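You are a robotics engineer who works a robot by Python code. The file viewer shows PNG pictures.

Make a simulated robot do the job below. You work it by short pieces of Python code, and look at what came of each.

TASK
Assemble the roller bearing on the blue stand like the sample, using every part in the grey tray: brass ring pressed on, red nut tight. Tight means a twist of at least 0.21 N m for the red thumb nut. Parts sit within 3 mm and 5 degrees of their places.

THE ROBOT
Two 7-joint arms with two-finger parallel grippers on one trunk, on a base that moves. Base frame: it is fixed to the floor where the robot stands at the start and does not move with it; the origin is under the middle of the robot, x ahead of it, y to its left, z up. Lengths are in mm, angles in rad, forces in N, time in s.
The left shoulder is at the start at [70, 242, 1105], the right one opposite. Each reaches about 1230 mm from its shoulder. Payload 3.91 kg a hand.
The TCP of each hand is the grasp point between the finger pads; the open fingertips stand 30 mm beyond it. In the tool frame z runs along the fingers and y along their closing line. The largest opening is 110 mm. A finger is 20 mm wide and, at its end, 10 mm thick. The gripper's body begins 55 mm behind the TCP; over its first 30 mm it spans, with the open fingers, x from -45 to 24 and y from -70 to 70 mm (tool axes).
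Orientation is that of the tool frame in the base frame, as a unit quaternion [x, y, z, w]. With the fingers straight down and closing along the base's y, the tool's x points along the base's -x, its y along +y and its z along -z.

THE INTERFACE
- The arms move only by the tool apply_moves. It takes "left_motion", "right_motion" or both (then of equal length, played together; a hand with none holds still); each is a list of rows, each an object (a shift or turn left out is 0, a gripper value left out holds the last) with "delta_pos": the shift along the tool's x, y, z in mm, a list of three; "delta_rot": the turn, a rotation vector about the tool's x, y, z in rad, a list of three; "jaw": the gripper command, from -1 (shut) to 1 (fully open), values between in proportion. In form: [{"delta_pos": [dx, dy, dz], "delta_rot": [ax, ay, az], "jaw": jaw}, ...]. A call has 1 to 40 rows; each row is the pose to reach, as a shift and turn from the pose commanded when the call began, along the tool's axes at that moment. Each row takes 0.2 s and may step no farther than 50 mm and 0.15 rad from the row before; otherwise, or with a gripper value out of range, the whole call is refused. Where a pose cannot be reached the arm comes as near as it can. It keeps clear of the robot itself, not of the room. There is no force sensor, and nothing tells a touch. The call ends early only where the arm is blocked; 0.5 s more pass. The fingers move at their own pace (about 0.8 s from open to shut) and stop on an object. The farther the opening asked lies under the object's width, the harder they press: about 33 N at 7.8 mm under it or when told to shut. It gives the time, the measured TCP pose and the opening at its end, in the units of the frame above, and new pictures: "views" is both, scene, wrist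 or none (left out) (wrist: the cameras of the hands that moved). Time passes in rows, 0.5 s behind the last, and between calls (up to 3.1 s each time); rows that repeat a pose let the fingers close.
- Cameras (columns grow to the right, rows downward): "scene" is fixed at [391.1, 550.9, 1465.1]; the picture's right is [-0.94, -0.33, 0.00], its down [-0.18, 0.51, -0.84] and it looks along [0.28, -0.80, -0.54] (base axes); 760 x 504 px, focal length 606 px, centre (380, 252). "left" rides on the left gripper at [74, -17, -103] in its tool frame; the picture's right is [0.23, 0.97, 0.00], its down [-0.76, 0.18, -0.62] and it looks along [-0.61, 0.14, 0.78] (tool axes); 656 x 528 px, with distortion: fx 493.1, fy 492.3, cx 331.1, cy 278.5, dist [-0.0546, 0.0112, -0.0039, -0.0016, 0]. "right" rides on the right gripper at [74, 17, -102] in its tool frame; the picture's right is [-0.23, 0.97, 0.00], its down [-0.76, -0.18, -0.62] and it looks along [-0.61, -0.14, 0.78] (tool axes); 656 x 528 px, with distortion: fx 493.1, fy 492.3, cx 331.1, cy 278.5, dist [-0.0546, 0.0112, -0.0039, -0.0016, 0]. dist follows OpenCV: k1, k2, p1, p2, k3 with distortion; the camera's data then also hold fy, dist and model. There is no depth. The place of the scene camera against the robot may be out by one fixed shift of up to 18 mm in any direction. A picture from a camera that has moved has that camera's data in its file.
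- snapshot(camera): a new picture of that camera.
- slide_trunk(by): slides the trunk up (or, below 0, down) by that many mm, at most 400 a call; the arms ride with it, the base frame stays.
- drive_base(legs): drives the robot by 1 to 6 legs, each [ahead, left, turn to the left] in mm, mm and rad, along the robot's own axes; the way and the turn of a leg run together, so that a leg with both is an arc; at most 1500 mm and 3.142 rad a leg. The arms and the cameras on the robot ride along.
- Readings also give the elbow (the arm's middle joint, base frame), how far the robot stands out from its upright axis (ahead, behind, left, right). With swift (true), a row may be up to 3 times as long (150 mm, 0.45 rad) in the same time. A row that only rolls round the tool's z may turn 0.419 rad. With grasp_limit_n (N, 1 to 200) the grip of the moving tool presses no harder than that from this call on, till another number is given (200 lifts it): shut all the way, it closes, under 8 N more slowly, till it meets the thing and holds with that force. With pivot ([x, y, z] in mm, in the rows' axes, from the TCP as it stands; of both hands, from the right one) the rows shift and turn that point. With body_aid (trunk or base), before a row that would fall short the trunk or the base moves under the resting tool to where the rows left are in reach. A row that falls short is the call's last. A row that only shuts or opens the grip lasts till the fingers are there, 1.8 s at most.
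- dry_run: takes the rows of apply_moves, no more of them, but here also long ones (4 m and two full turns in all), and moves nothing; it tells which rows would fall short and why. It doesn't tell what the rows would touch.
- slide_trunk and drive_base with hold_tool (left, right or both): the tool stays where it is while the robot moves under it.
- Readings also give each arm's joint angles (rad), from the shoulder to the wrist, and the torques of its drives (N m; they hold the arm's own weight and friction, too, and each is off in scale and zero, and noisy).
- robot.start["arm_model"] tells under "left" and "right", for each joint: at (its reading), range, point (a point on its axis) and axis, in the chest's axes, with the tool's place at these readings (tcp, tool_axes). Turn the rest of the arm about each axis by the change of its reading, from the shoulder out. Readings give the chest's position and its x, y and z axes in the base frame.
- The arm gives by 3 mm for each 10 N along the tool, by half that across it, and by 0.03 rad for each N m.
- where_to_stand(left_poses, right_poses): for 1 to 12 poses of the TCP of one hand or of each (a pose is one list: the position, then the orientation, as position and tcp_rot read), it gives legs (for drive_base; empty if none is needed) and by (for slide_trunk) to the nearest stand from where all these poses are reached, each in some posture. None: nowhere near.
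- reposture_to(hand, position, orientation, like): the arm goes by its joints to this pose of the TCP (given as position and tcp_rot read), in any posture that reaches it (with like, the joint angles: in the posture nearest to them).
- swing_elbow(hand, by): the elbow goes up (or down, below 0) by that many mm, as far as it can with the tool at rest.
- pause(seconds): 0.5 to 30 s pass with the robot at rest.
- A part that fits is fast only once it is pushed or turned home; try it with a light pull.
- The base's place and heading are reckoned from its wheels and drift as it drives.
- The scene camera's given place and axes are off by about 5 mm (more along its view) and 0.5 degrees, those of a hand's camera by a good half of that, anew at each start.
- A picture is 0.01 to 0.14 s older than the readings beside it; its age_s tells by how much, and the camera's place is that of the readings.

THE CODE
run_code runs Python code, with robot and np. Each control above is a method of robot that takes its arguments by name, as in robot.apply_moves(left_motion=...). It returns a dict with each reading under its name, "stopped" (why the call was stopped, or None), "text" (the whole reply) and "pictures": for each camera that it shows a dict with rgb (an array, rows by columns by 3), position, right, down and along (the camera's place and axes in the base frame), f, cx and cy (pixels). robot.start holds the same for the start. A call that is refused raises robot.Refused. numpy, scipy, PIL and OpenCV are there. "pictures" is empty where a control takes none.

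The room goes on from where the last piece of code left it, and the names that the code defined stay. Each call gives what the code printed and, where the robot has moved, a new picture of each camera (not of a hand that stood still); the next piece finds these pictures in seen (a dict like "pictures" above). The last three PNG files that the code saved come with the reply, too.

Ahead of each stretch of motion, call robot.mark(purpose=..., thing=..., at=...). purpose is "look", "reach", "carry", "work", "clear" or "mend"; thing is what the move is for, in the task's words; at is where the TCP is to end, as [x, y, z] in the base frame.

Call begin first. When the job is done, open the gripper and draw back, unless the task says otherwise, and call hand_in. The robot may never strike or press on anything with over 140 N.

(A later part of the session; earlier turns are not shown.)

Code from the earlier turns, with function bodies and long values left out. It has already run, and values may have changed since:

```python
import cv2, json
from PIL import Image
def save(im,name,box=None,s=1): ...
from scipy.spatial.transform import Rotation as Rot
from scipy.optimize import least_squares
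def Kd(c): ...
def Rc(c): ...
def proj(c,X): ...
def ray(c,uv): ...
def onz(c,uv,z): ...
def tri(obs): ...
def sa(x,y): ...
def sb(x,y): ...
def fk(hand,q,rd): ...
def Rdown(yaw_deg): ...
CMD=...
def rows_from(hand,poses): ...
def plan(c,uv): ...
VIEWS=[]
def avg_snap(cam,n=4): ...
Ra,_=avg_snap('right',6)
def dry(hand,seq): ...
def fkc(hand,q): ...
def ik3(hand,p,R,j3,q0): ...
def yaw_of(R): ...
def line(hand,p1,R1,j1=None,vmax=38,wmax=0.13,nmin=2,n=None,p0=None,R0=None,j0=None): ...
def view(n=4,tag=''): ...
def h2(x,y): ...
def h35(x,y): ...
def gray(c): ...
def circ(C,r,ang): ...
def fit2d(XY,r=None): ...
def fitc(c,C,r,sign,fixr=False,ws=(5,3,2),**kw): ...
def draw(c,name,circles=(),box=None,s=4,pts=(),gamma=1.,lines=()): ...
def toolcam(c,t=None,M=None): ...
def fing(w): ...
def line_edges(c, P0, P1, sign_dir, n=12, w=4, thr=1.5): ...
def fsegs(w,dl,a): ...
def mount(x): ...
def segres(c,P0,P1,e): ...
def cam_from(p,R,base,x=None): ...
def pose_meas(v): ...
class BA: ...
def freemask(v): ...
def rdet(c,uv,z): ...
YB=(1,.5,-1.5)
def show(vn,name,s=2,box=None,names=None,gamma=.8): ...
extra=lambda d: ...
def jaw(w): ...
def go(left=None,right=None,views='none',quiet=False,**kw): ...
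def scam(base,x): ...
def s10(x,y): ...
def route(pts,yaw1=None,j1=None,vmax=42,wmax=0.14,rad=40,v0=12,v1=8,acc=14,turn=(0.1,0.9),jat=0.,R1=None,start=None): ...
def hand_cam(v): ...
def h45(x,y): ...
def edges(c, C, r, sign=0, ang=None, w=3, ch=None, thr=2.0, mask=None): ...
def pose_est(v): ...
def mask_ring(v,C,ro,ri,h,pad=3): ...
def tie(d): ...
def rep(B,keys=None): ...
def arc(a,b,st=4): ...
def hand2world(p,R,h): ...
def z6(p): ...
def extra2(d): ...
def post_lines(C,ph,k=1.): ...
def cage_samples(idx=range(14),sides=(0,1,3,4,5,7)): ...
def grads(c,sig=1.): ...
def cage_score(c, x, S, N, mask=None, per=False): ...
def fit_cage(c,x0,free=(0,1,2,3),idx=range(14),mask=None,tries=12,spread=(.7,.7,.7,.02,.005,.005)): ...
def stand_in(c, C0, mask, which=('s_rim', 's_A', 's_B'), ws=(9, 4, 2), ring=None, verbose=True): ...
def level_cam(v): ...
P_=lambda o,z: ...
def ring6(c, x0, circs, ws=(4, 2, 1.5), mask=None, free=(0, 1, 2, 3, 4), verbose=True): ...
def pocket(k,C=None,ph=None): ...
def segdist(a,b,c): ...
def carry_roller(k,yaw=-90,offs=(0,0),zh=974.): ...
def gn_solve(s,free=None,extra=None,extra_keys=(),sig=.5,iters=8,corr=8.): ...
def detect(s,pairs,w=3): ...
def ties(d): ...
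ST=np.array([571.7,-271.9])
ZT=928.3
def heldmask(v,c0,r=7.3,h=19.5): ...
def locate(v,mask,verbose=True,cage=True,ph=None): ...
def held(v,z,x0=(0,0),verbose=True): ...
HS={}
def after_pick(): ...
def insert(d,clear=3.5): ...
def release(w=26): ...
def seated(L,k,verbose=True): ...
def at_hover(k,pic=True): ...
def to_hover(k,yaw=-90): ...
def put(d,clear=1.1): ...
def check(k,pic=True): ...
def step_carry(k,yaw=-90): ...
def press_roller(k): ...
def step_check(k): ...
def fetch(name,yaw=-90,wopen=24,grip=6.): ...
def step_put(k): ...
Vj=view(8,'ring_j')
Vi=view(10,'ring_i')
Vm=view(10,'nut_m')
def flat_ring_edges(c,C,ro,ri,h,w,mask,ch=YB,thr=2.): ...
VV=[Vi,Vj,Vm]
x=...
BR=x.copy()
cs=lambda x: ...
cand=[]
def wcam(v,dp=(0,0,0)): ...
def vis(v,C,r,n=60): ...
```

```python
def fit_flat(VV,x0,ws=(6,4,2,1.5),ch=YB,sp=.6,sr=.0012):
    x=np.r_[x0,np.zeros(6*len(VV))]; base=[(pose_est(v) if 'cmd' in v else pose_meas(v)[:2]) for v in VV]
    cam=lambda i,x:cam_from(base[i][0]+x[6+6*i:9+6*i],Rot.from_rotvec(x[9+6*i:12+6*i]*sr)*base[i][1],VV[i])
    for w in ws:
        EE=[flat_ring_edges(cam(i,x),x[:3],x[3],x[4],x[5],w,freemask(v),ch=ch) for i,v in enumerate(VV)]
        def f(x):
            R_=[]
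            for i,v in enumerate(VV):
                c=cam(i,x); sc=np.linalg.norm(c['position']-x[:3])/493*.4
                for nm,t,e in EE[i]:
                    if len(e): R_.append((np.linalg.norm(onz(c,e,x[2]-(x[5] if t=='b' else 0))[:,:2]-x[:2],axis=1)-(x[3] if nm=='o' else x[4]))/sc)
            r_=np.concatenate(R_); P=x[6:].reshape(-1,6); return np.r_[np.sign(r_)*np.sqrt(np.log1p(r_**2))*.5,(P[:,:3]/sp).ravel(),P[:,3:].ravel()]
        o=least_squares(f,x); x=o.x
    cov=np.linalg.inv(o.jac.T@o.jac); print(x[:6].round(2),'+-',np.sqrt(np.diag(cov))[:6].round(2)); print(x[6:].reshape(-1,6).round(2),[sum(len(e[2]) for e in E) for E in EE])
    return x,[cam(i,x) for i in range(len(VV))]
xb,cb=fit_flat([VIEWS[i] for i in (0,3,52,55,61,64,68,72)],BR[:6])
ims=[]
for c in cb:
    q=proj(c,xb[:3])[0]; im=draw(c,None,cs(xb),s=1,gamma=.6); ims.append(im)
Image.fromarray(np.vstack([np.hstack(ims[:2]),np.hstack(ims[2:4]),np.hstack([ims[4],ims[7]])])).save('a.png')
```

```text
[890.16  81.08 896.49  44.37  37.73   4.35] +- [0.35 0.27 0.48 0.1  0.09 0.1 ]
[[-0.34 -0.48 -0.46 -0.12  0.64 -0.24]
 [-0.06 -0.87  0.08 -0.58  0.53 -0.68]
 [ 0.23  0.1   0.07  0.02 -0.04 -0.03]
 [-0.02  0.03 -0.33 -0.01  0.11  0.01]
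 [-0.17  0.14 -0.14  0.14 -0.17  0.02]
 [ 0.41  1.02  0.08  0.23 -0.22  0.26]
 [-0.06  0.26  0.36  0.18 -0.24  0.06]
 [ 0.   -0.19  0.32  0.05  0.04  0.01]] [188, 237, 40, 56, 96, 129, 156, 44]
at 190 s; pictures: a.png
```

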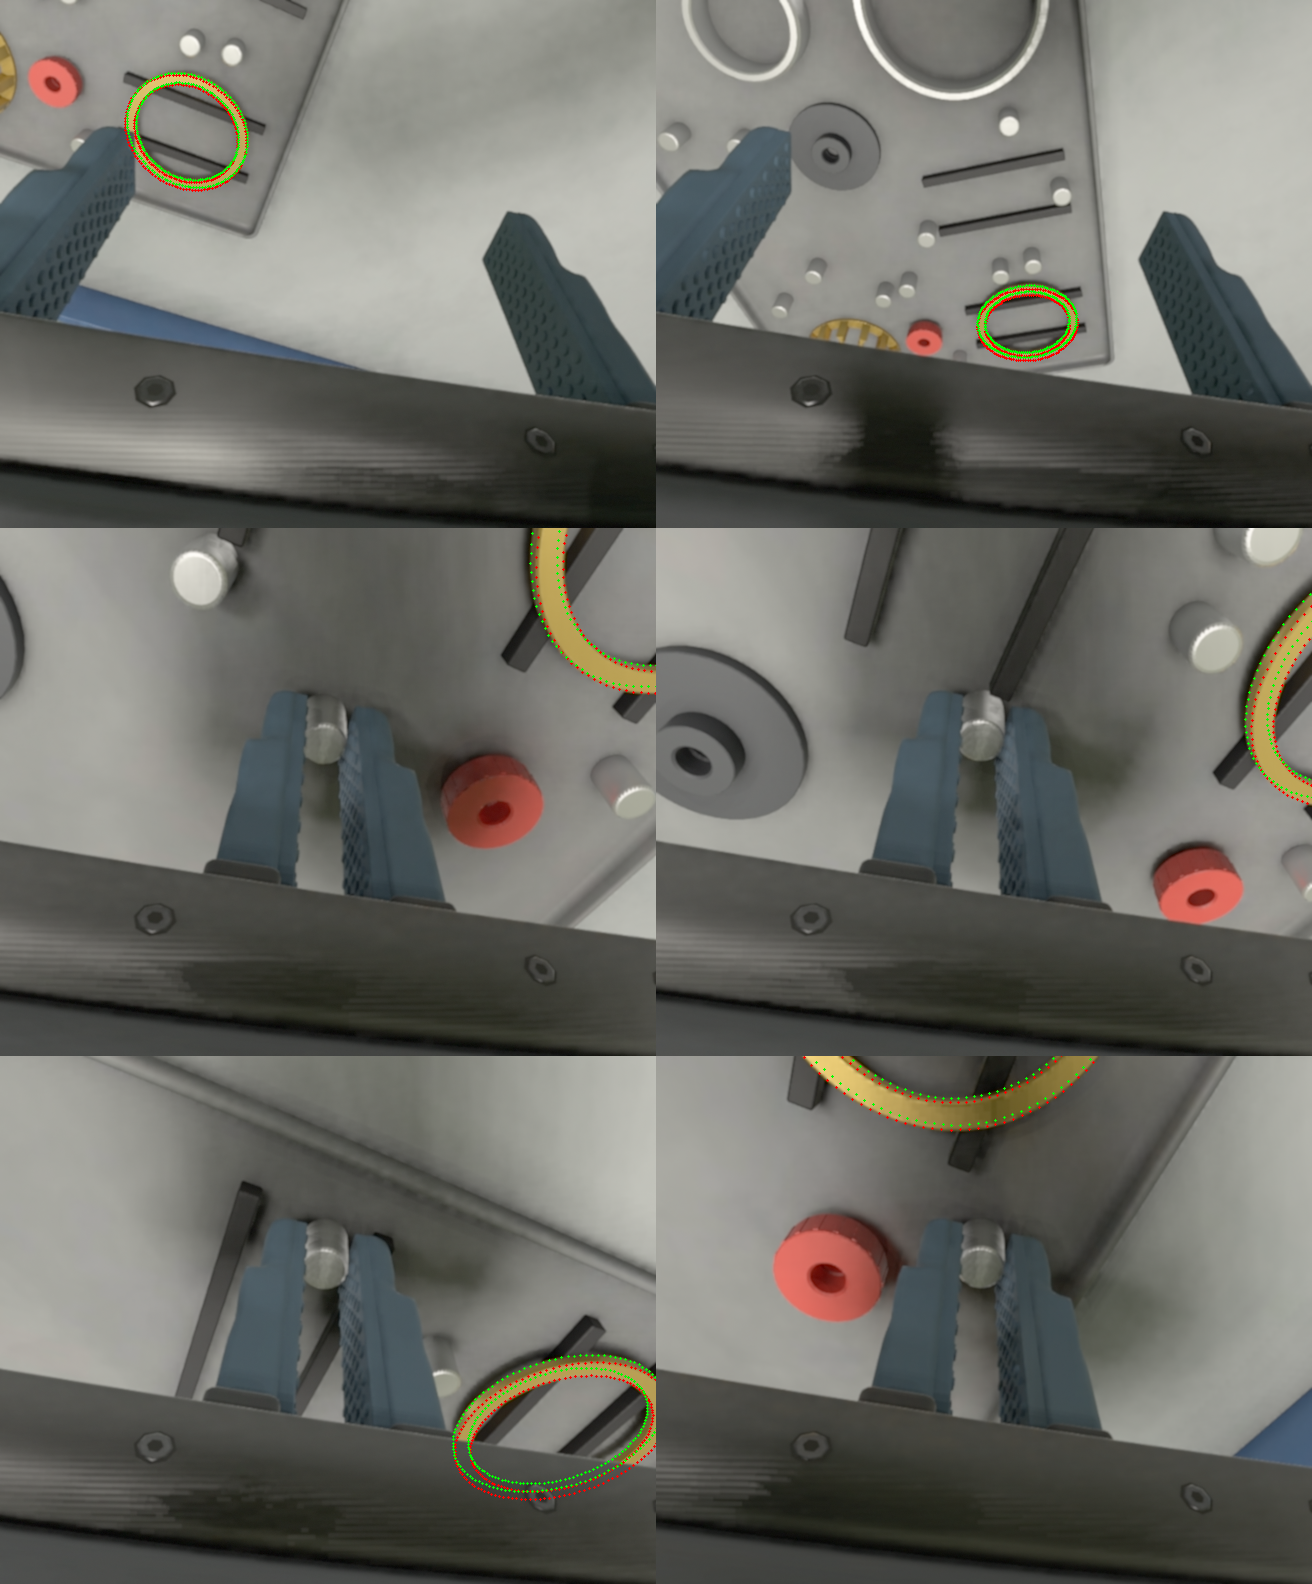

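```python
print(Ra['position'],Ra['along'],proj(Ra,[817,-330,928]))
q=proj(Ra,[817,-330,928])[0]
draw(Ra,'a.png',[],box=(q[0]-130,q[1]-110,q[0]+130,q[1]+130),s=5,gamma=.7)
draw(VIEWS[38],'b.png',[],box=(480,200,656,420),s=6,gamma=.6)
draw(VIEWS[7],'c.png',[],box=(440,200,656,420),s=5,gamma=.6);
```

```text
[ 669.8 -466.1 1315. ] [ 0.61 -0.14 -0.78] [[547.13  79.64]]
at 190 s; pictures: a.png, b.png, c.png
```

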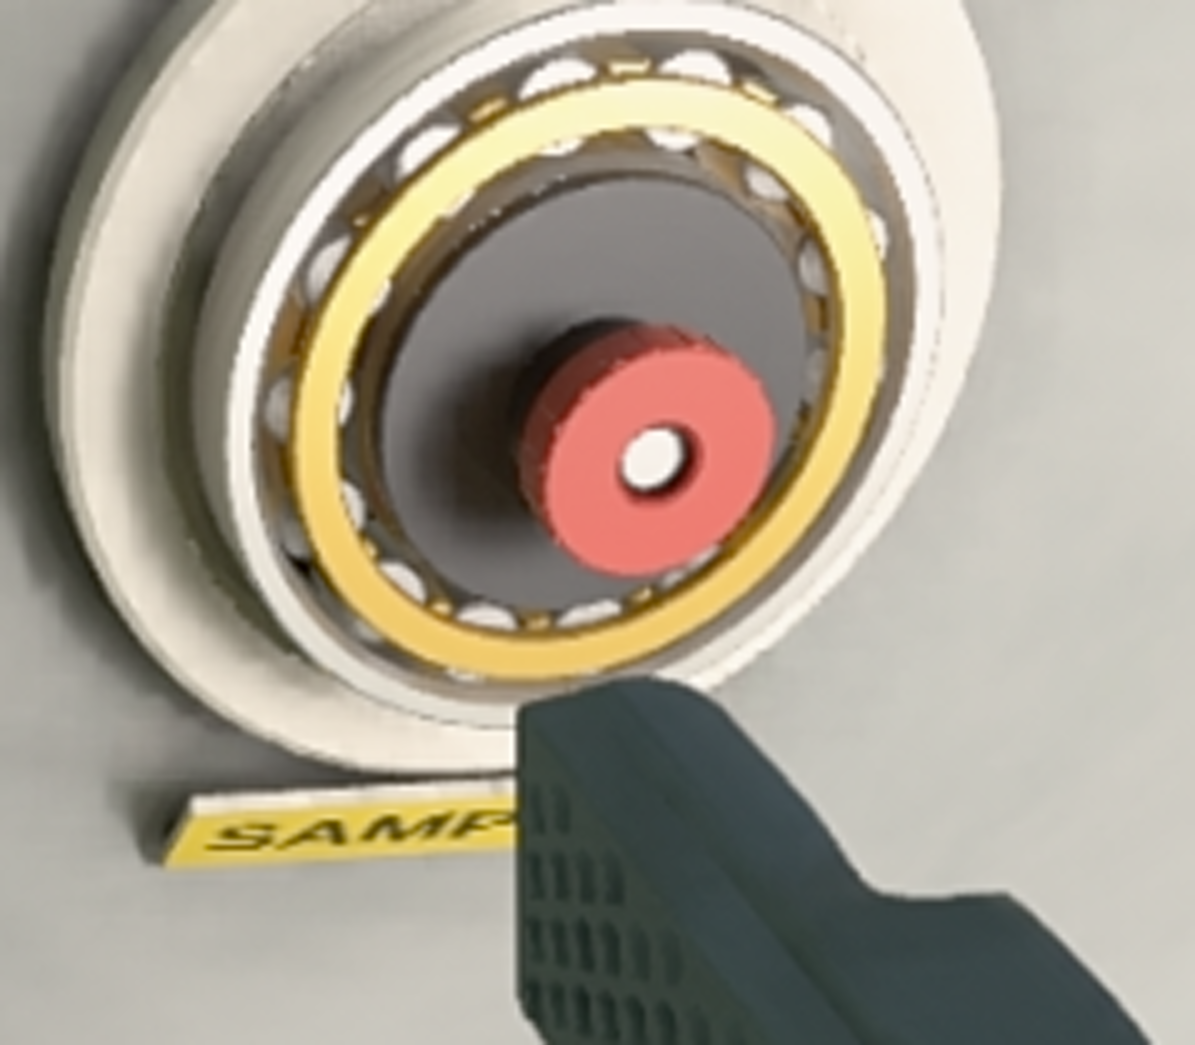

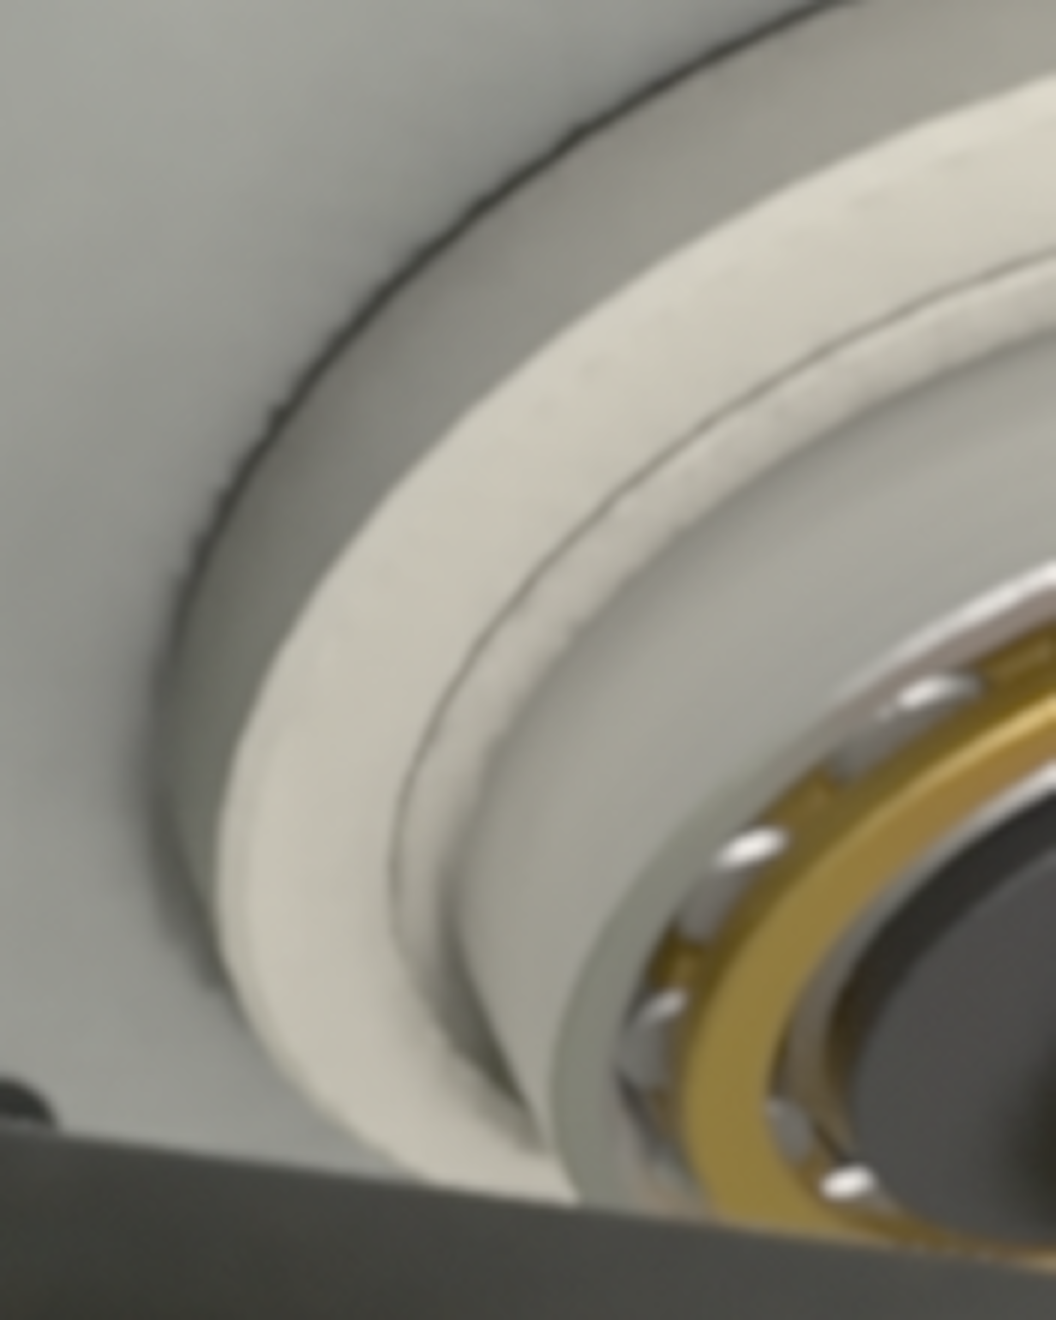

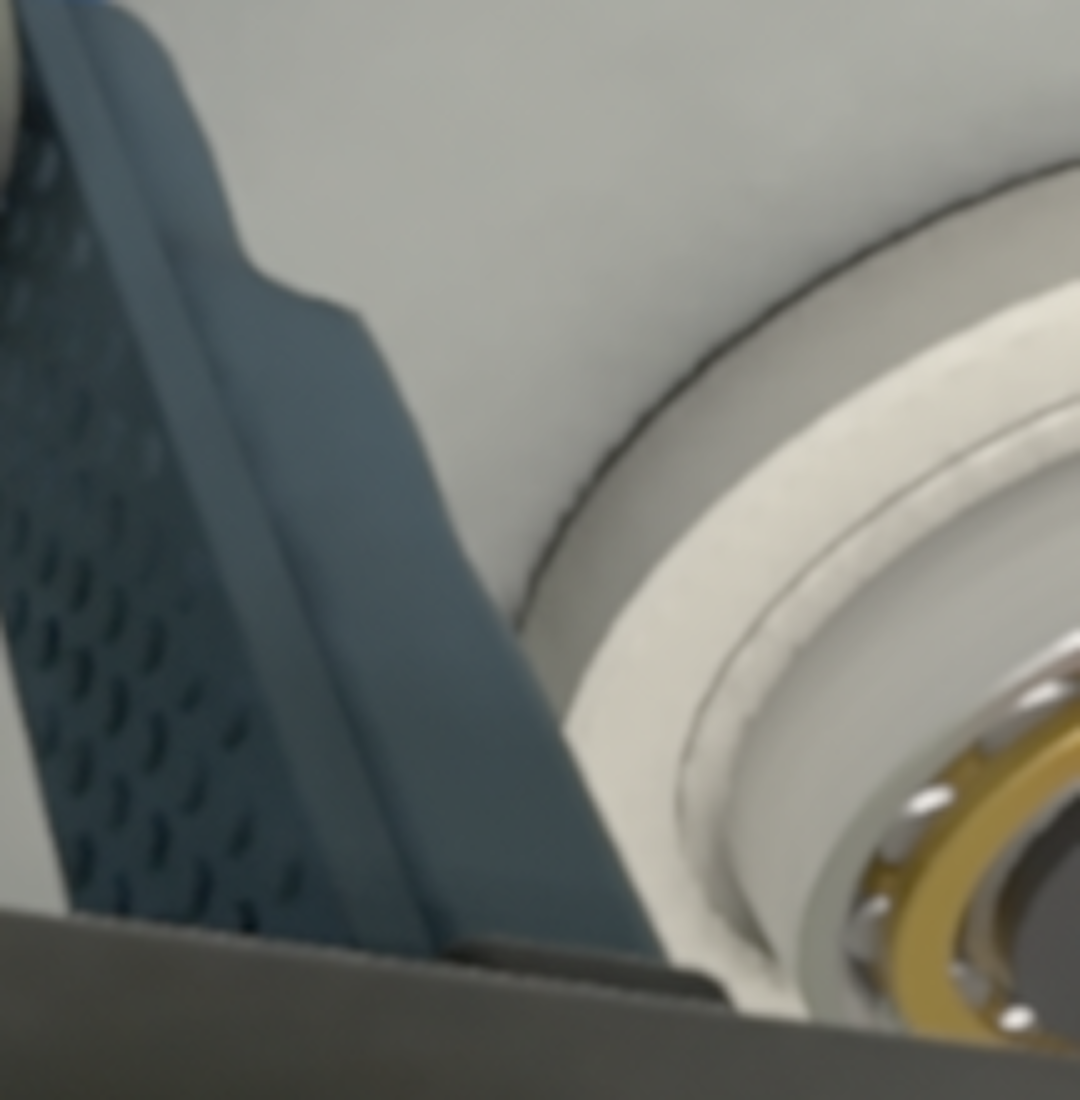

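```python
for idx in (38,7):
    v=VIEWS[idx]; c=wcam(v); m=freemask(v); C=np.array([817,-330,900.2]); az=np.degrees(np.arctan2(*(c['position'][:2]-C[:2])[::-1]))
    for w in (14,9,5,3,2):
        e,_=edges(c,C,75.14,-1,ang=arc(az-75,az+75,2),w=w,mask=m,thr=1.5); x_,res=fit2d(onz(c,e,C[2])[:,:2],75.14); C[:2]=x_[:2]
    print(idx,C,len(e),res)
    cc=[(C,75.14,0),(np.r_[C[:2],ZT-.45],54.79,1),(np.r_[C[:2],ZT],49.5,1),(np.r_[C[:2],926.3],44.5,2),(np.r_[C[:2],931],44.3,3),(np.r_[C[:2],931],37.8,3)]
    q=proj(c,np.r_[C[:2],ZT])[0]
    draw(c,'a.png' if idx==38 else 'b.png',cc,box=(540,270,656,420),s=9,gamma=.6)
```

```text
38 [ 815.49 -316.68  900.2 ] 9 0.6457023693920974
7 [ 812.   -342.33  900.2 ] 24 0.027016051205180247
at 190 s; pictures: a.png, b.png
```

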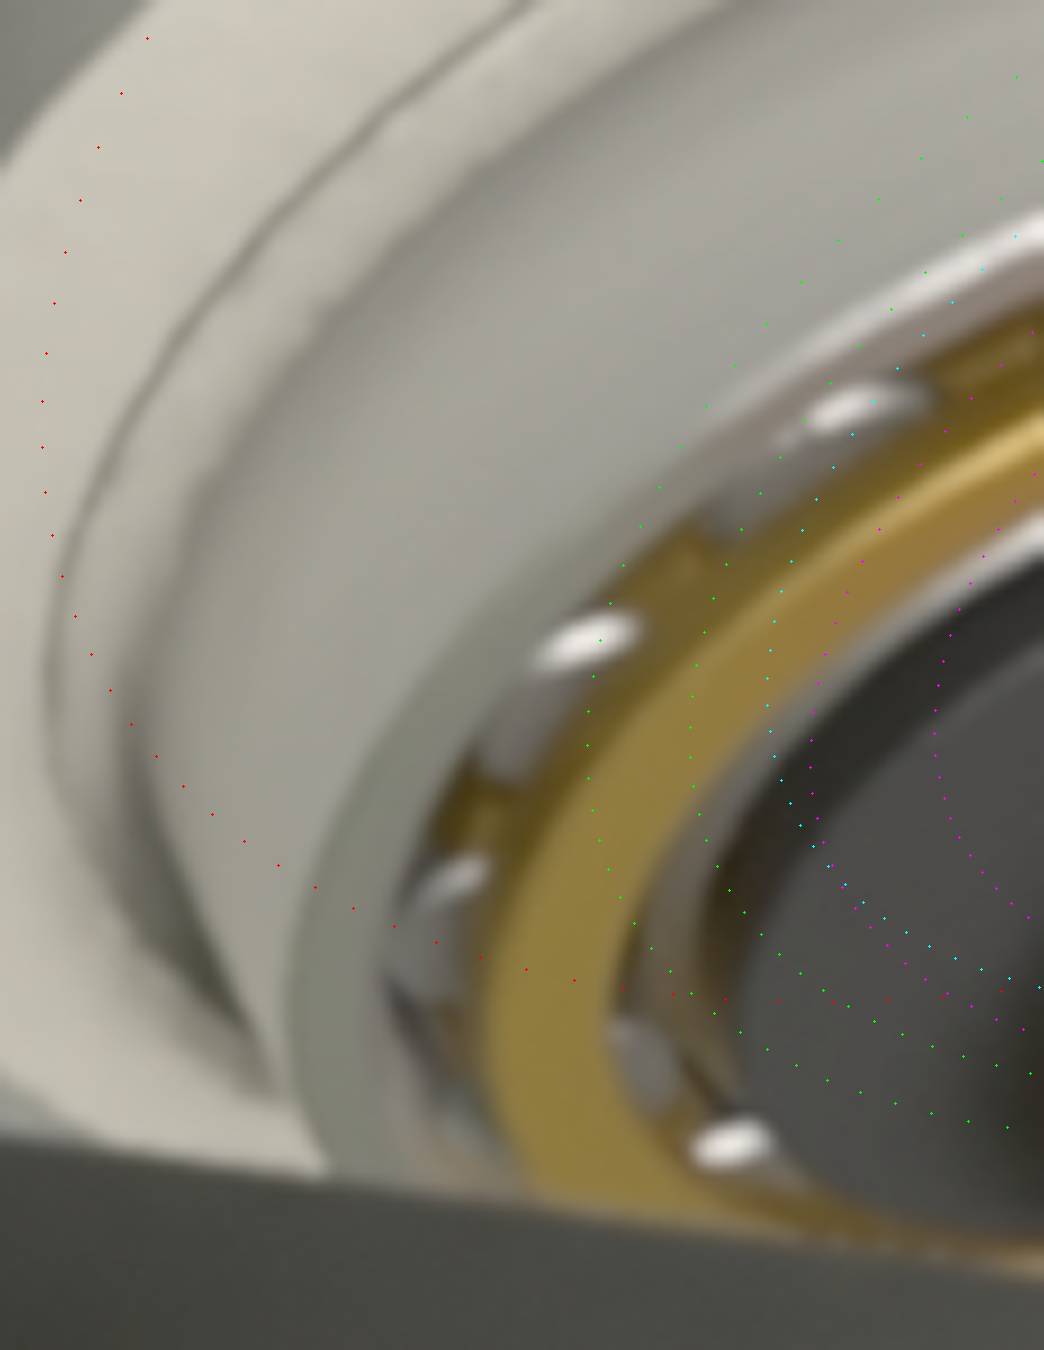

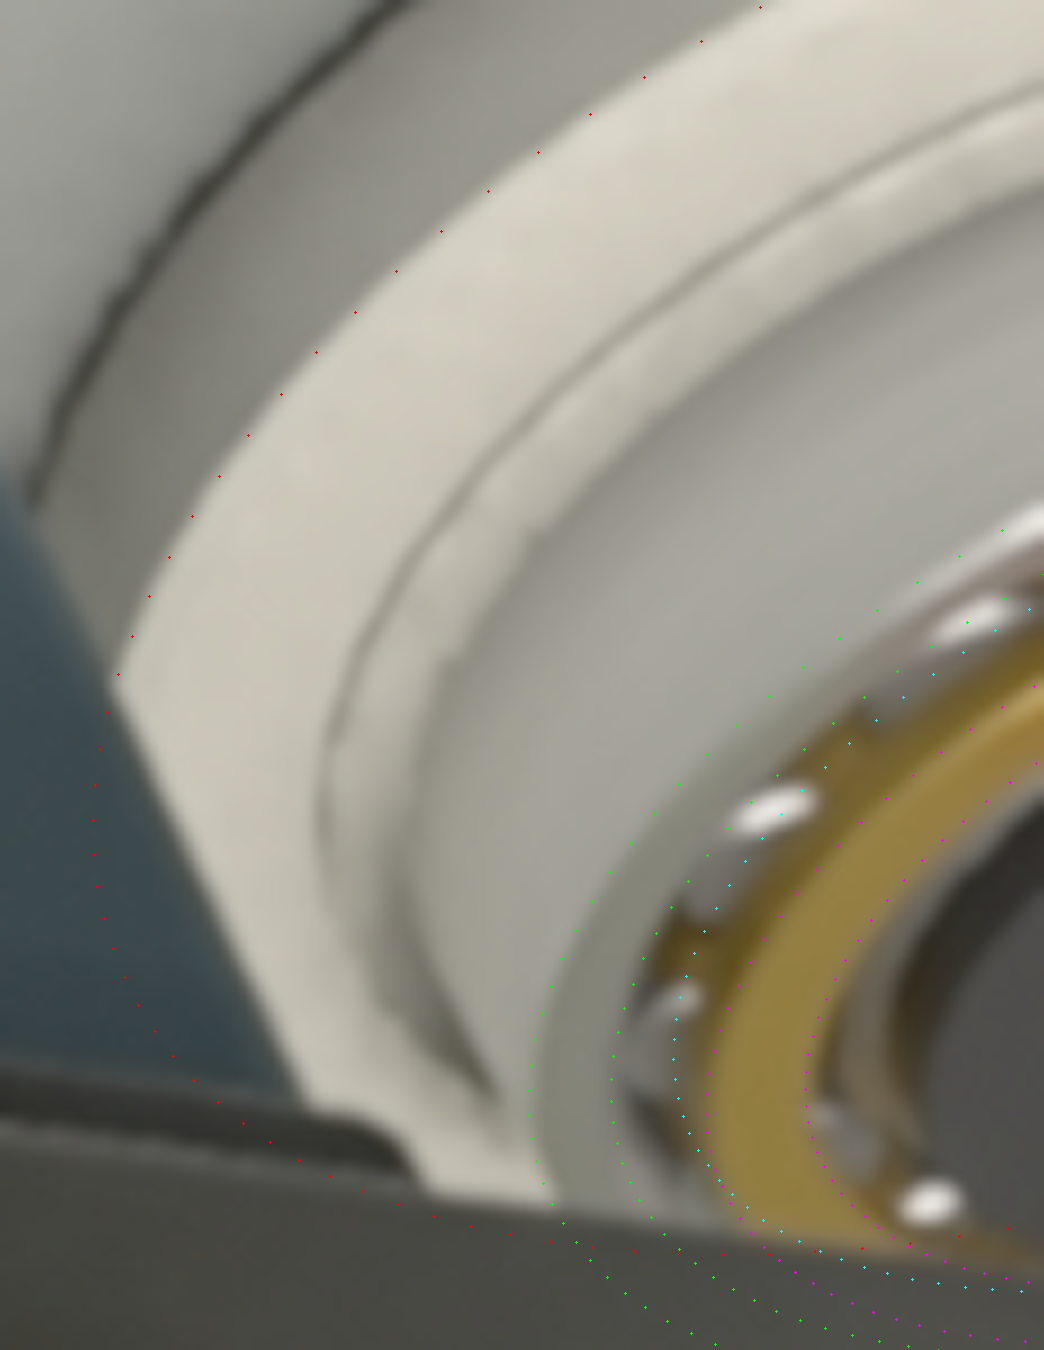

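```python
def ortho(c,z,x0,x1,y0,y1,s=4,gamma=.55):
    # top view: right = +x, up = +y
    X,Y=np.meshgrid(np.arange(x0,x1,1/s),np.arange(y1,y0,-1/s)); P=np.c_[X.ravel(),Y.ravel(),np.full(X.size,z)]
    d=P-c['position']; good=(d@c['along'])/np.linalg.norm(d,axis=1)>.68
    q=proj(c,P); q[~good]=-10
    im=cv2.remap(c['img'].astype(np.float32),q[:,0].reshape(X.shape).astype(np.float32),q[:,1].reshape(X.shape).astype(np.float32),cv2.INTER_CUBIC)
    im=(255*(np.clip(im,0,255)/255)**gamma).astype(np.uint8)
    for x in range(int(np.ceil(x0/10))*10,int(x1),10):
        for y in range(int(np.ceil(y0/10))*10,int(y1),10): cv2.circle(im,(int((x-x0)*s),int((y1-y)*s)),2 if (x%50==0 and y%50==0) else 1,(255,0,255),-1)
    return im
ims=[ortho(c,892,830,980,0,160,s=4) for c in (cb[0],cb[1],cb[5],cb[6])]
Image.fromarray(np.vstack([np.hstack(ims[:2]),np.hstack(ims[2:])])).save('a.png')
Image.fromarray(np.hstack([ortho(cb[7],z,830,980,-40,120,s=4) for z in (886,892)])).save('b.png')
```

```text
at 190 s; pictures: a.png, b.png
```

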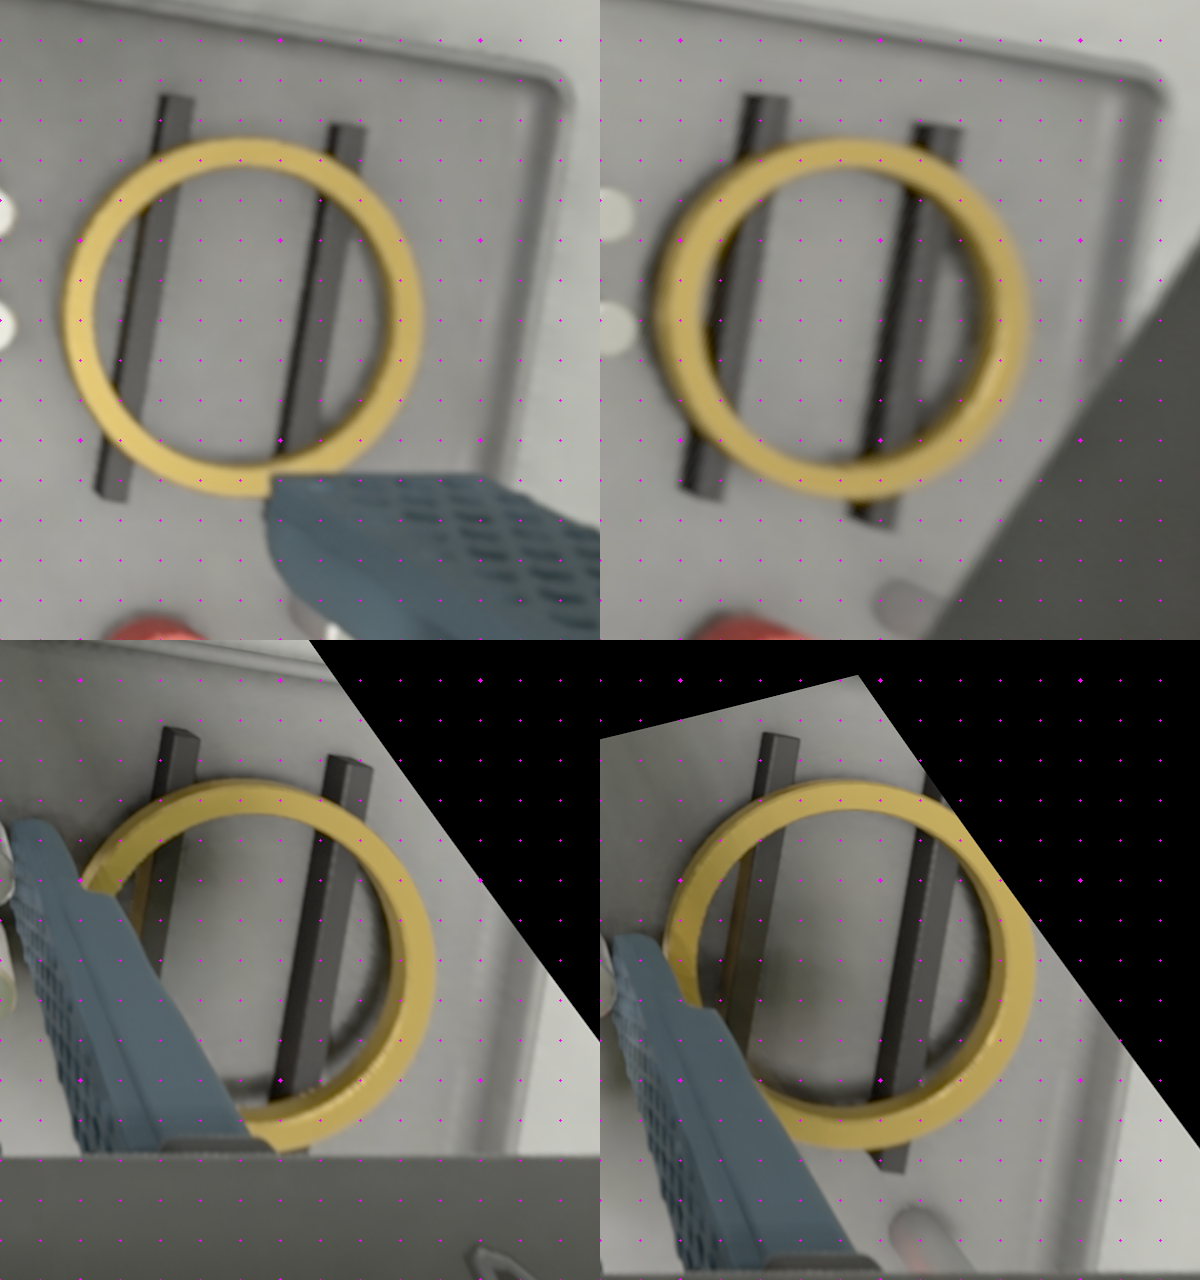

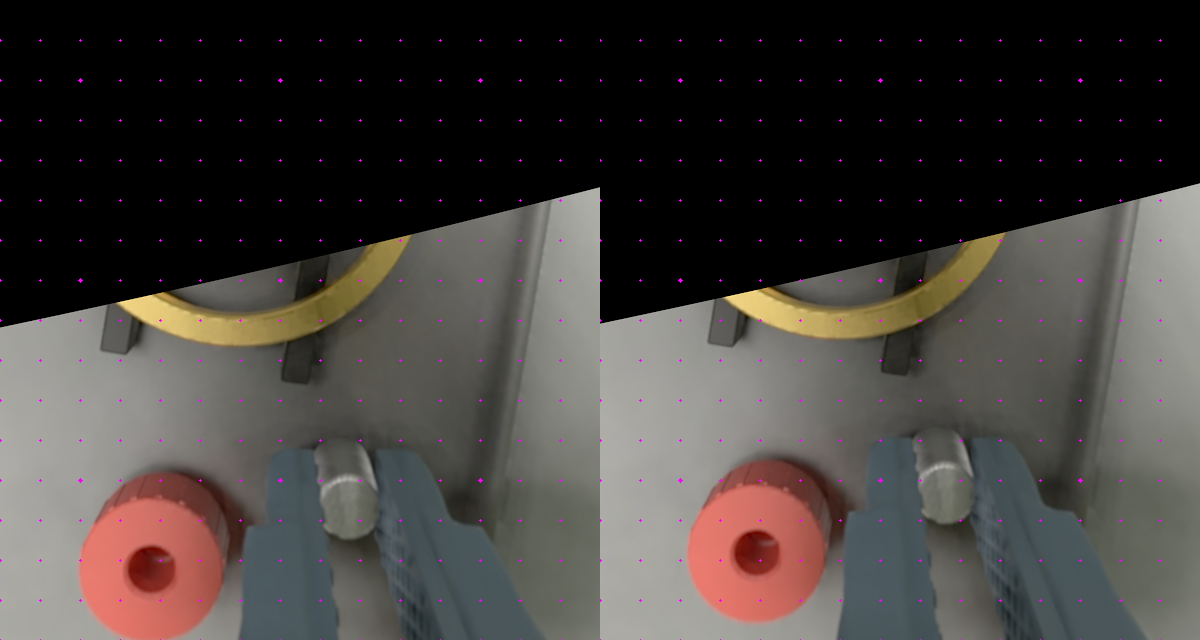

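```python
tg=np.array([891.3,80.3,923.5])
robot.mark(purpose='reach',thing='brass ring',at=tg.tolist())
path=route([[tg[0],tg[1],985],tg],yaw1=-90,j1=jaw(101),jat=75,vmax=47,rad=22,v0=14,v1=3.5,acc=11)
for p in path: print(p[0].round(1),p[2])
path+=[(path[-1][0],path[-1][1],jaw(82))]
r=go(path)
```

```text
[ 620.6 -250.9  988.8] None
[ 635.2 -233.   988.6] None
[ 656.4 -207.1  988.3] None
[ 683.9 -173.4  987.9] 0.8363636363636364
[ 711.5 -139.6  987.5] 0.8363636363636364
[ 739.1 -105.9  987.1] 0.8363636363636364
[766.7 -72.2 986.7] 0.8363636363636364
[794.3 -38.4 986.4] 0.8363636363636364
[821.8  -4.7 986. ] 0.8363636363636364
[849.4  29.1 985.6] 0.8363636363636364
[877.   62.8 985.2] 0.8363636363636364
[890.7  79.6 963.8] 0.8363636363636364
[891.3  80.3 940.2] 0.8363636363636364
[891.3  80.3 926.7] 0.8363636363636364
[891.3  80.3 923.5] 0.8363636363636364
t 193.9 pos [889.9, 83.8, 923.4] err [-1.4  3.5 -0.1] rot err mrad [-1.4  1.4 -2.8] w 86.8 
  q [1.548, 0.503, -1.499, 1.464, 1.538, -1.621, -0.613] tq [53.38, 1.1, 18.51, 1.34, 0.0, 0.02, -0.08] elb [562.2, 472.4, 1094.4]
at 194 s; pictures: scene, left
```

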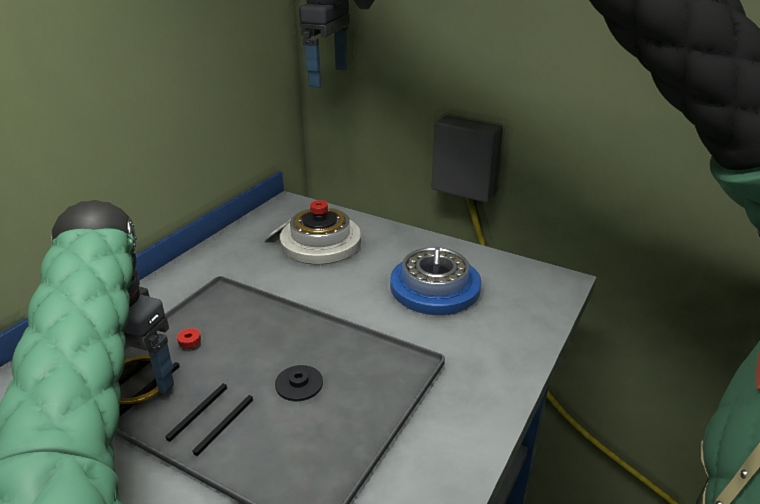

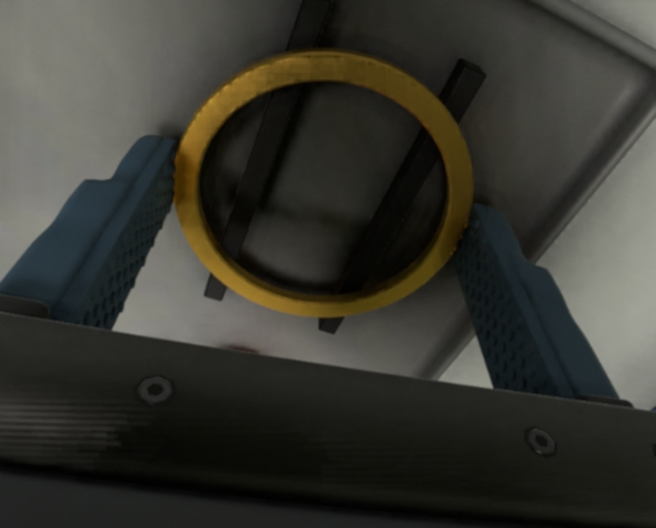

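```python
RO,RI,HB=44.37,37.73,4.35
def brass_fit(c,x0,mask,ws=(6,4,2,1.5),free=(0,1,2,3,4),verbose=True,thr=2.):
    x=np.array(x0,float); free=list(free)
    def loc(x):
        R=Rot.from_rotvec([x[3],x[4],0]).inv(); d=dict(c); d['position']=R.apply(c['position']-x[:3]); d['right'],d['down'],d['along']=R.apply(Rc(c)); return d
    for w in ws:
        E=flat_ring_edges(loc(x),np.zeros(3),RO,RI,HB,w,mask,thr=thr)
        def f(y):
            z=x.copy(); z[free]=y; d=loc(z)
            return np.concatenate([np.linalg.norm(onz(d,e,-HB if t=='b' else 0)[:,:2],axis=1)-(RO if nm=='o' else RI) for nm,t,e in E if len(e)])
        o=least_squares(f,x[free],loss='cauchy',f_scale=.1,x_scale=np.array([1,1,1,.02,.02])[free]); x[free]=o.x
    if verbose: print('  brass',x[:3].round(2),'tilt deg',np.degrees(x[3:]).round(2),[len(e[2]) for e in E],np.median(np.abs(o.fun)).round(3))
    return x
Vb=view(8,'brass gripped'); hb=hand_cam(Vb)
xh=brass_fit(hb,[2,0,-26.7,0,0],freemask(Vb)); xh0=brass_fit(hb,[2,0,-26.7,0,0],freemask(Vb),free=(0,1,2))
print(pose_est(Vb)[0])
draw(hb,'a.png',cs(np.r_[xh0[:3],RO,RI,HB]),box=(130,30,530,340),s=3,gamma=.55);
```

```text
brass [  1.36   0.08 -27.33] tilt deg [-0.04  0.16] [14, 58, 61, 37] 0.048
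  brass [  1.41   0.09 -27.47] tilt deg [0. 0.] [14, 58, 59, 37] 0.061
[890.52  82.35 923.28]
at 194 s; pictures: a.png
```

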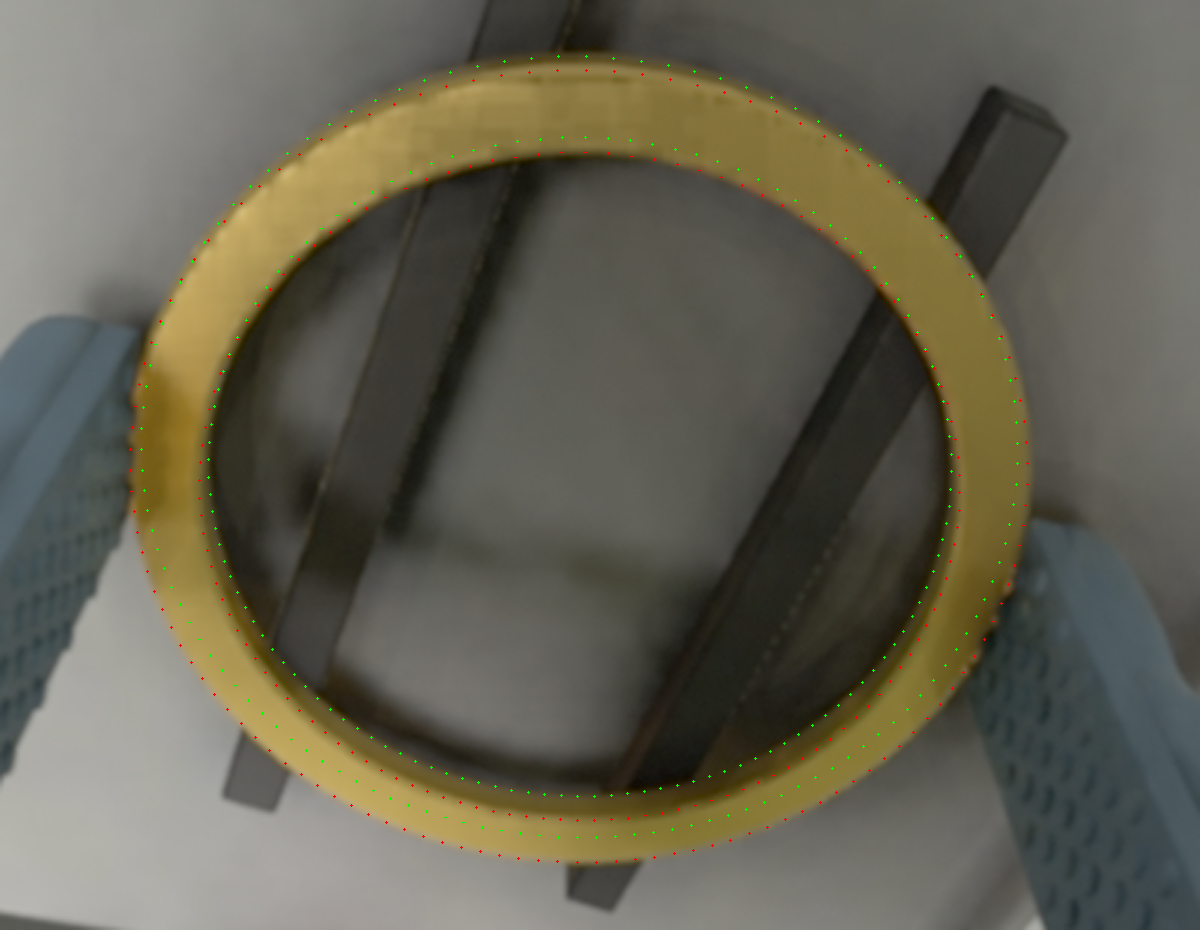

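```python
p0=CMD['left'][0].copy(); tg=np.array([572.8,-271.3,967.])
robot.mark(purpose='carry',thing='brass ring',at=[572.8,-271.3,959.5])
path=route([[p0[0],p0[1],975],[tg[0],tg[1],1010],tg],vmax=42,rad=20,v0=5,v1=4,acc=9)
for p in path: print(p[0].round(1),round(np.linalg.norm(p[0][:2]-ST),1))
r=go(path)
```

```text
[891.3  80.3 928.4] 475.6
[891.3  80.3 942.2] 475.6
[889.8  78.7 964.5] 473.4
[871.4  58.4 977.2] 446.0
[844.4  28.6 980.2] 405.8
[816.8  -2.  983.2] 364.6
[789.1 -32.5 986.2] 323.4
[761.4 -63.1 989.3] 282.2
[733.8 -93.6 992.3] 240.9
[ 706.1 -124.1  995.4] 199.7
[ 678.4 -154.7  998.4] 158.5
[ 650.8 -185.2 1001.4] 117.3
[ 623.1 -215.8 1004.5] 76.1
[ 596.8 -244.9 1007.4] 36.9
[ 577.1 -266.5 1004. ] 7.7
[ 572.9 -271.2  983.7] 1.3
[ 572.8 -271.3  970.9] 1.3
[ 572.8 -271.3  967. ] 1.3
t 197.9 pos [570.8, -270.2, 965.6] err [-2.   1.1 -1.4] rot err mrad [ 0.   0.  -2.8] w 86.8 
  q [1.607, 0.044, -1.496, 1.791, 1.613, -1.637, 0.176] tq [47.49, 1.34, 19.49, 0.87, 0.05, 0.13, -0.04] elb [609.4, 231.0, 1126.9]
at 198 s; pictures: scene, left
```

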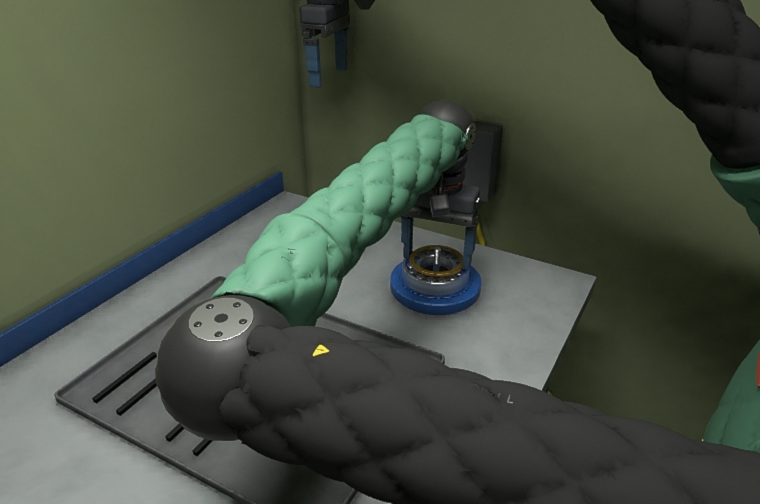

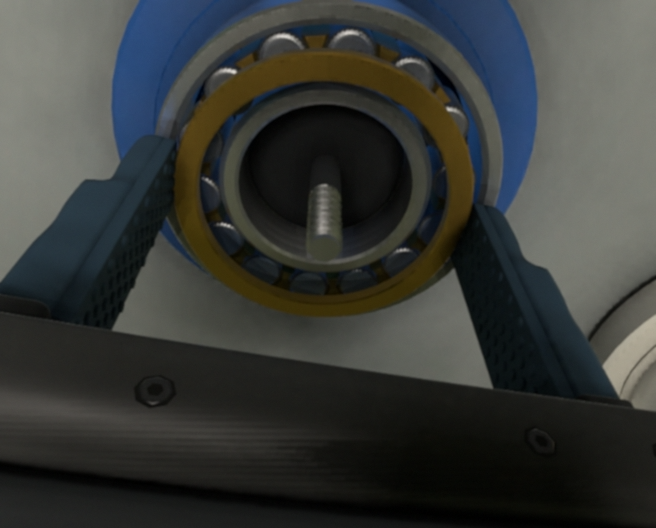

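```python
Vc=view(10,'brass hover'); hc=hand_cam(Vc); m0=freemask(Vc).copy()
xh1=brass_fit(hc,xh,m0,ws=(2,1.5))
mask_ring(Vc,xh[:3],RO+.3,RI-.3,HB+.3,pad=2)
L=locate(Vc,Vc['mask'],cage=False); HS['L']=L
bw=hand2world(np.zeros(3),L['R'],xh[:3]); print('brass',bw,'stand',L['stand'],'brass - stand',bw[:2]-L['stand'][:2], 'brass bottom above posts',bw[2]-HB-(L['stand'][2]-2))
draw(L['l'],'a.png',[(np.r_[L['outer'],L['stand'][2]-1.65],48.49),(np.r_[L['outer'],L['stand'][2]-.45],54.79),(np.r_[L['inner'],L['stand'][2]-.85],27.47),(bw,RO),(bw,RI),(np.r_[L['stand'][:2],L['stand'][2]-28.1],75.14)],box=(100,0,560,340),s=2.8,gamma=.55);
```

```text
brass [  1.36   0.06 -27.4 ] tilt deg [-0.02  0.09] [18, 53, 72, 37] 0.074
 tcp [ 571.32 -270.76  966.17] tcp-cmd [-1.48  0.54 -0.83] outer off [1.08 0.13] inner off [0.12 0.18] [28, 32, 41, 88] 
brass [  0.05  -1.35 -27.33] stand [  0.38  -1.14 -37.87] brass - stand [-0.34 -0.21] brass bottom above posts 8.191993893920205
at 198 s; pictures: a.png
```

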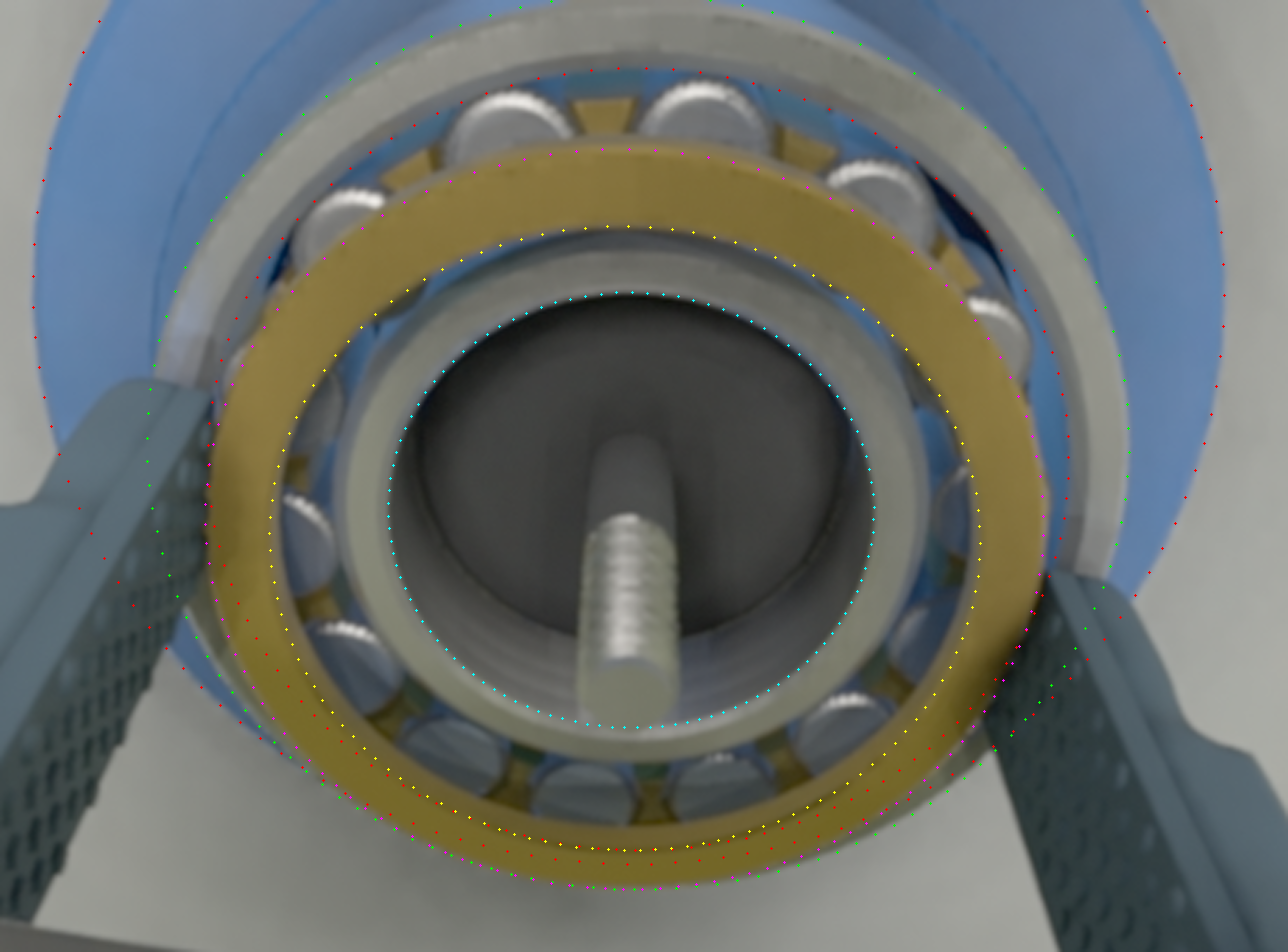

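```python
p0=CMD['left'][0].copy(); Rg=CMD['left'][1]; d=np.array([.7,-.1,0])
r=go([(p0+d+[0,0,-7.5*a],Rg,None) for a in (.25,.65,1)])
```

```text
t 198.8 pos [571.8, -269.8, 959.0] err [-1.7  1.6 -0.5] rot err mrad [-1.4  1.4 -1.4] w 86.8 
  q [1.6, 0.044, -1.503, 1.791, 1.604, -1.632, 0.176] tq [45.88, 1.59, 18.28, 2.12, 0.83, -0.34, -0.06] elb [611.7, 229.9, 1124.0]
at 199 s; pictures: scene, left
```

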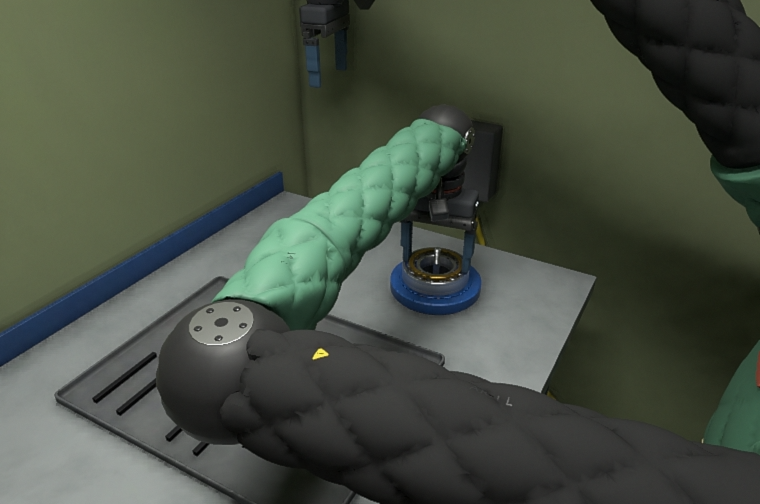

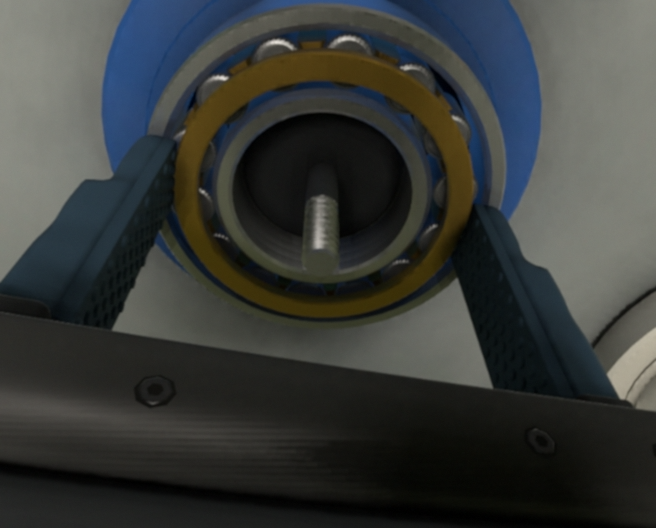

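```python
Vd=view(10,'brass down'); hd=hand_cam(Vd); m0=freemask(Vd).copy()
xh2=brass_fit(hd,xh,m0,ws=(3,2,1.5))
mask_ring(Vd,xh2[:3],RO+.3,RI-.3,HB+.3,pad=2)
L=locate(Vd,Vd['mask'],cage=False); HS['L']=L
bw=hand2world(np.zeros(3),L['R'],xh2[:3]); print('brass',bw,'stand',L['stand'],'brass - stand',bw-L['stand'], 'brass bottom above posts',bw[2]-HB-(L['stand'][2]-2))
draw(L['l'],'a.png',[(np.r_[L['outer'],L['stand'][2]-1.65],48.49),(np.r_[L['outer'],L['stand'][2]-.45],54.79),(np.r_[L['inner'],L['stand'][2]-.85],27.47),(bw,RO),(bw,RI),(np.r_[L['stand'][:2],L['stand'][2]-28.1],75.14)],box=(100,0,560,340),s=2.8,gamma=.55);
```

```text
brass [  1.35   0.12 -27.24] tilt deg [-0.06  0.05] [18, 56, 53, 37] 0.076
 tcp [ 572.17 -270.64  959.63] tcp-cmd [-1.33  0.76  0.13] outer off [1.03 0.12] inner off [0.09 0.1 ] [32, 20, 54, 83] 
brass [  0.11  -1.35 -27.24] stand [ -0.47  -1.26 -31.33] brass - stand [ 0.58 -0.09  4.1 ] brass bottom above posts 1.7451793991112936
at 199 s; pictures: a.png
```

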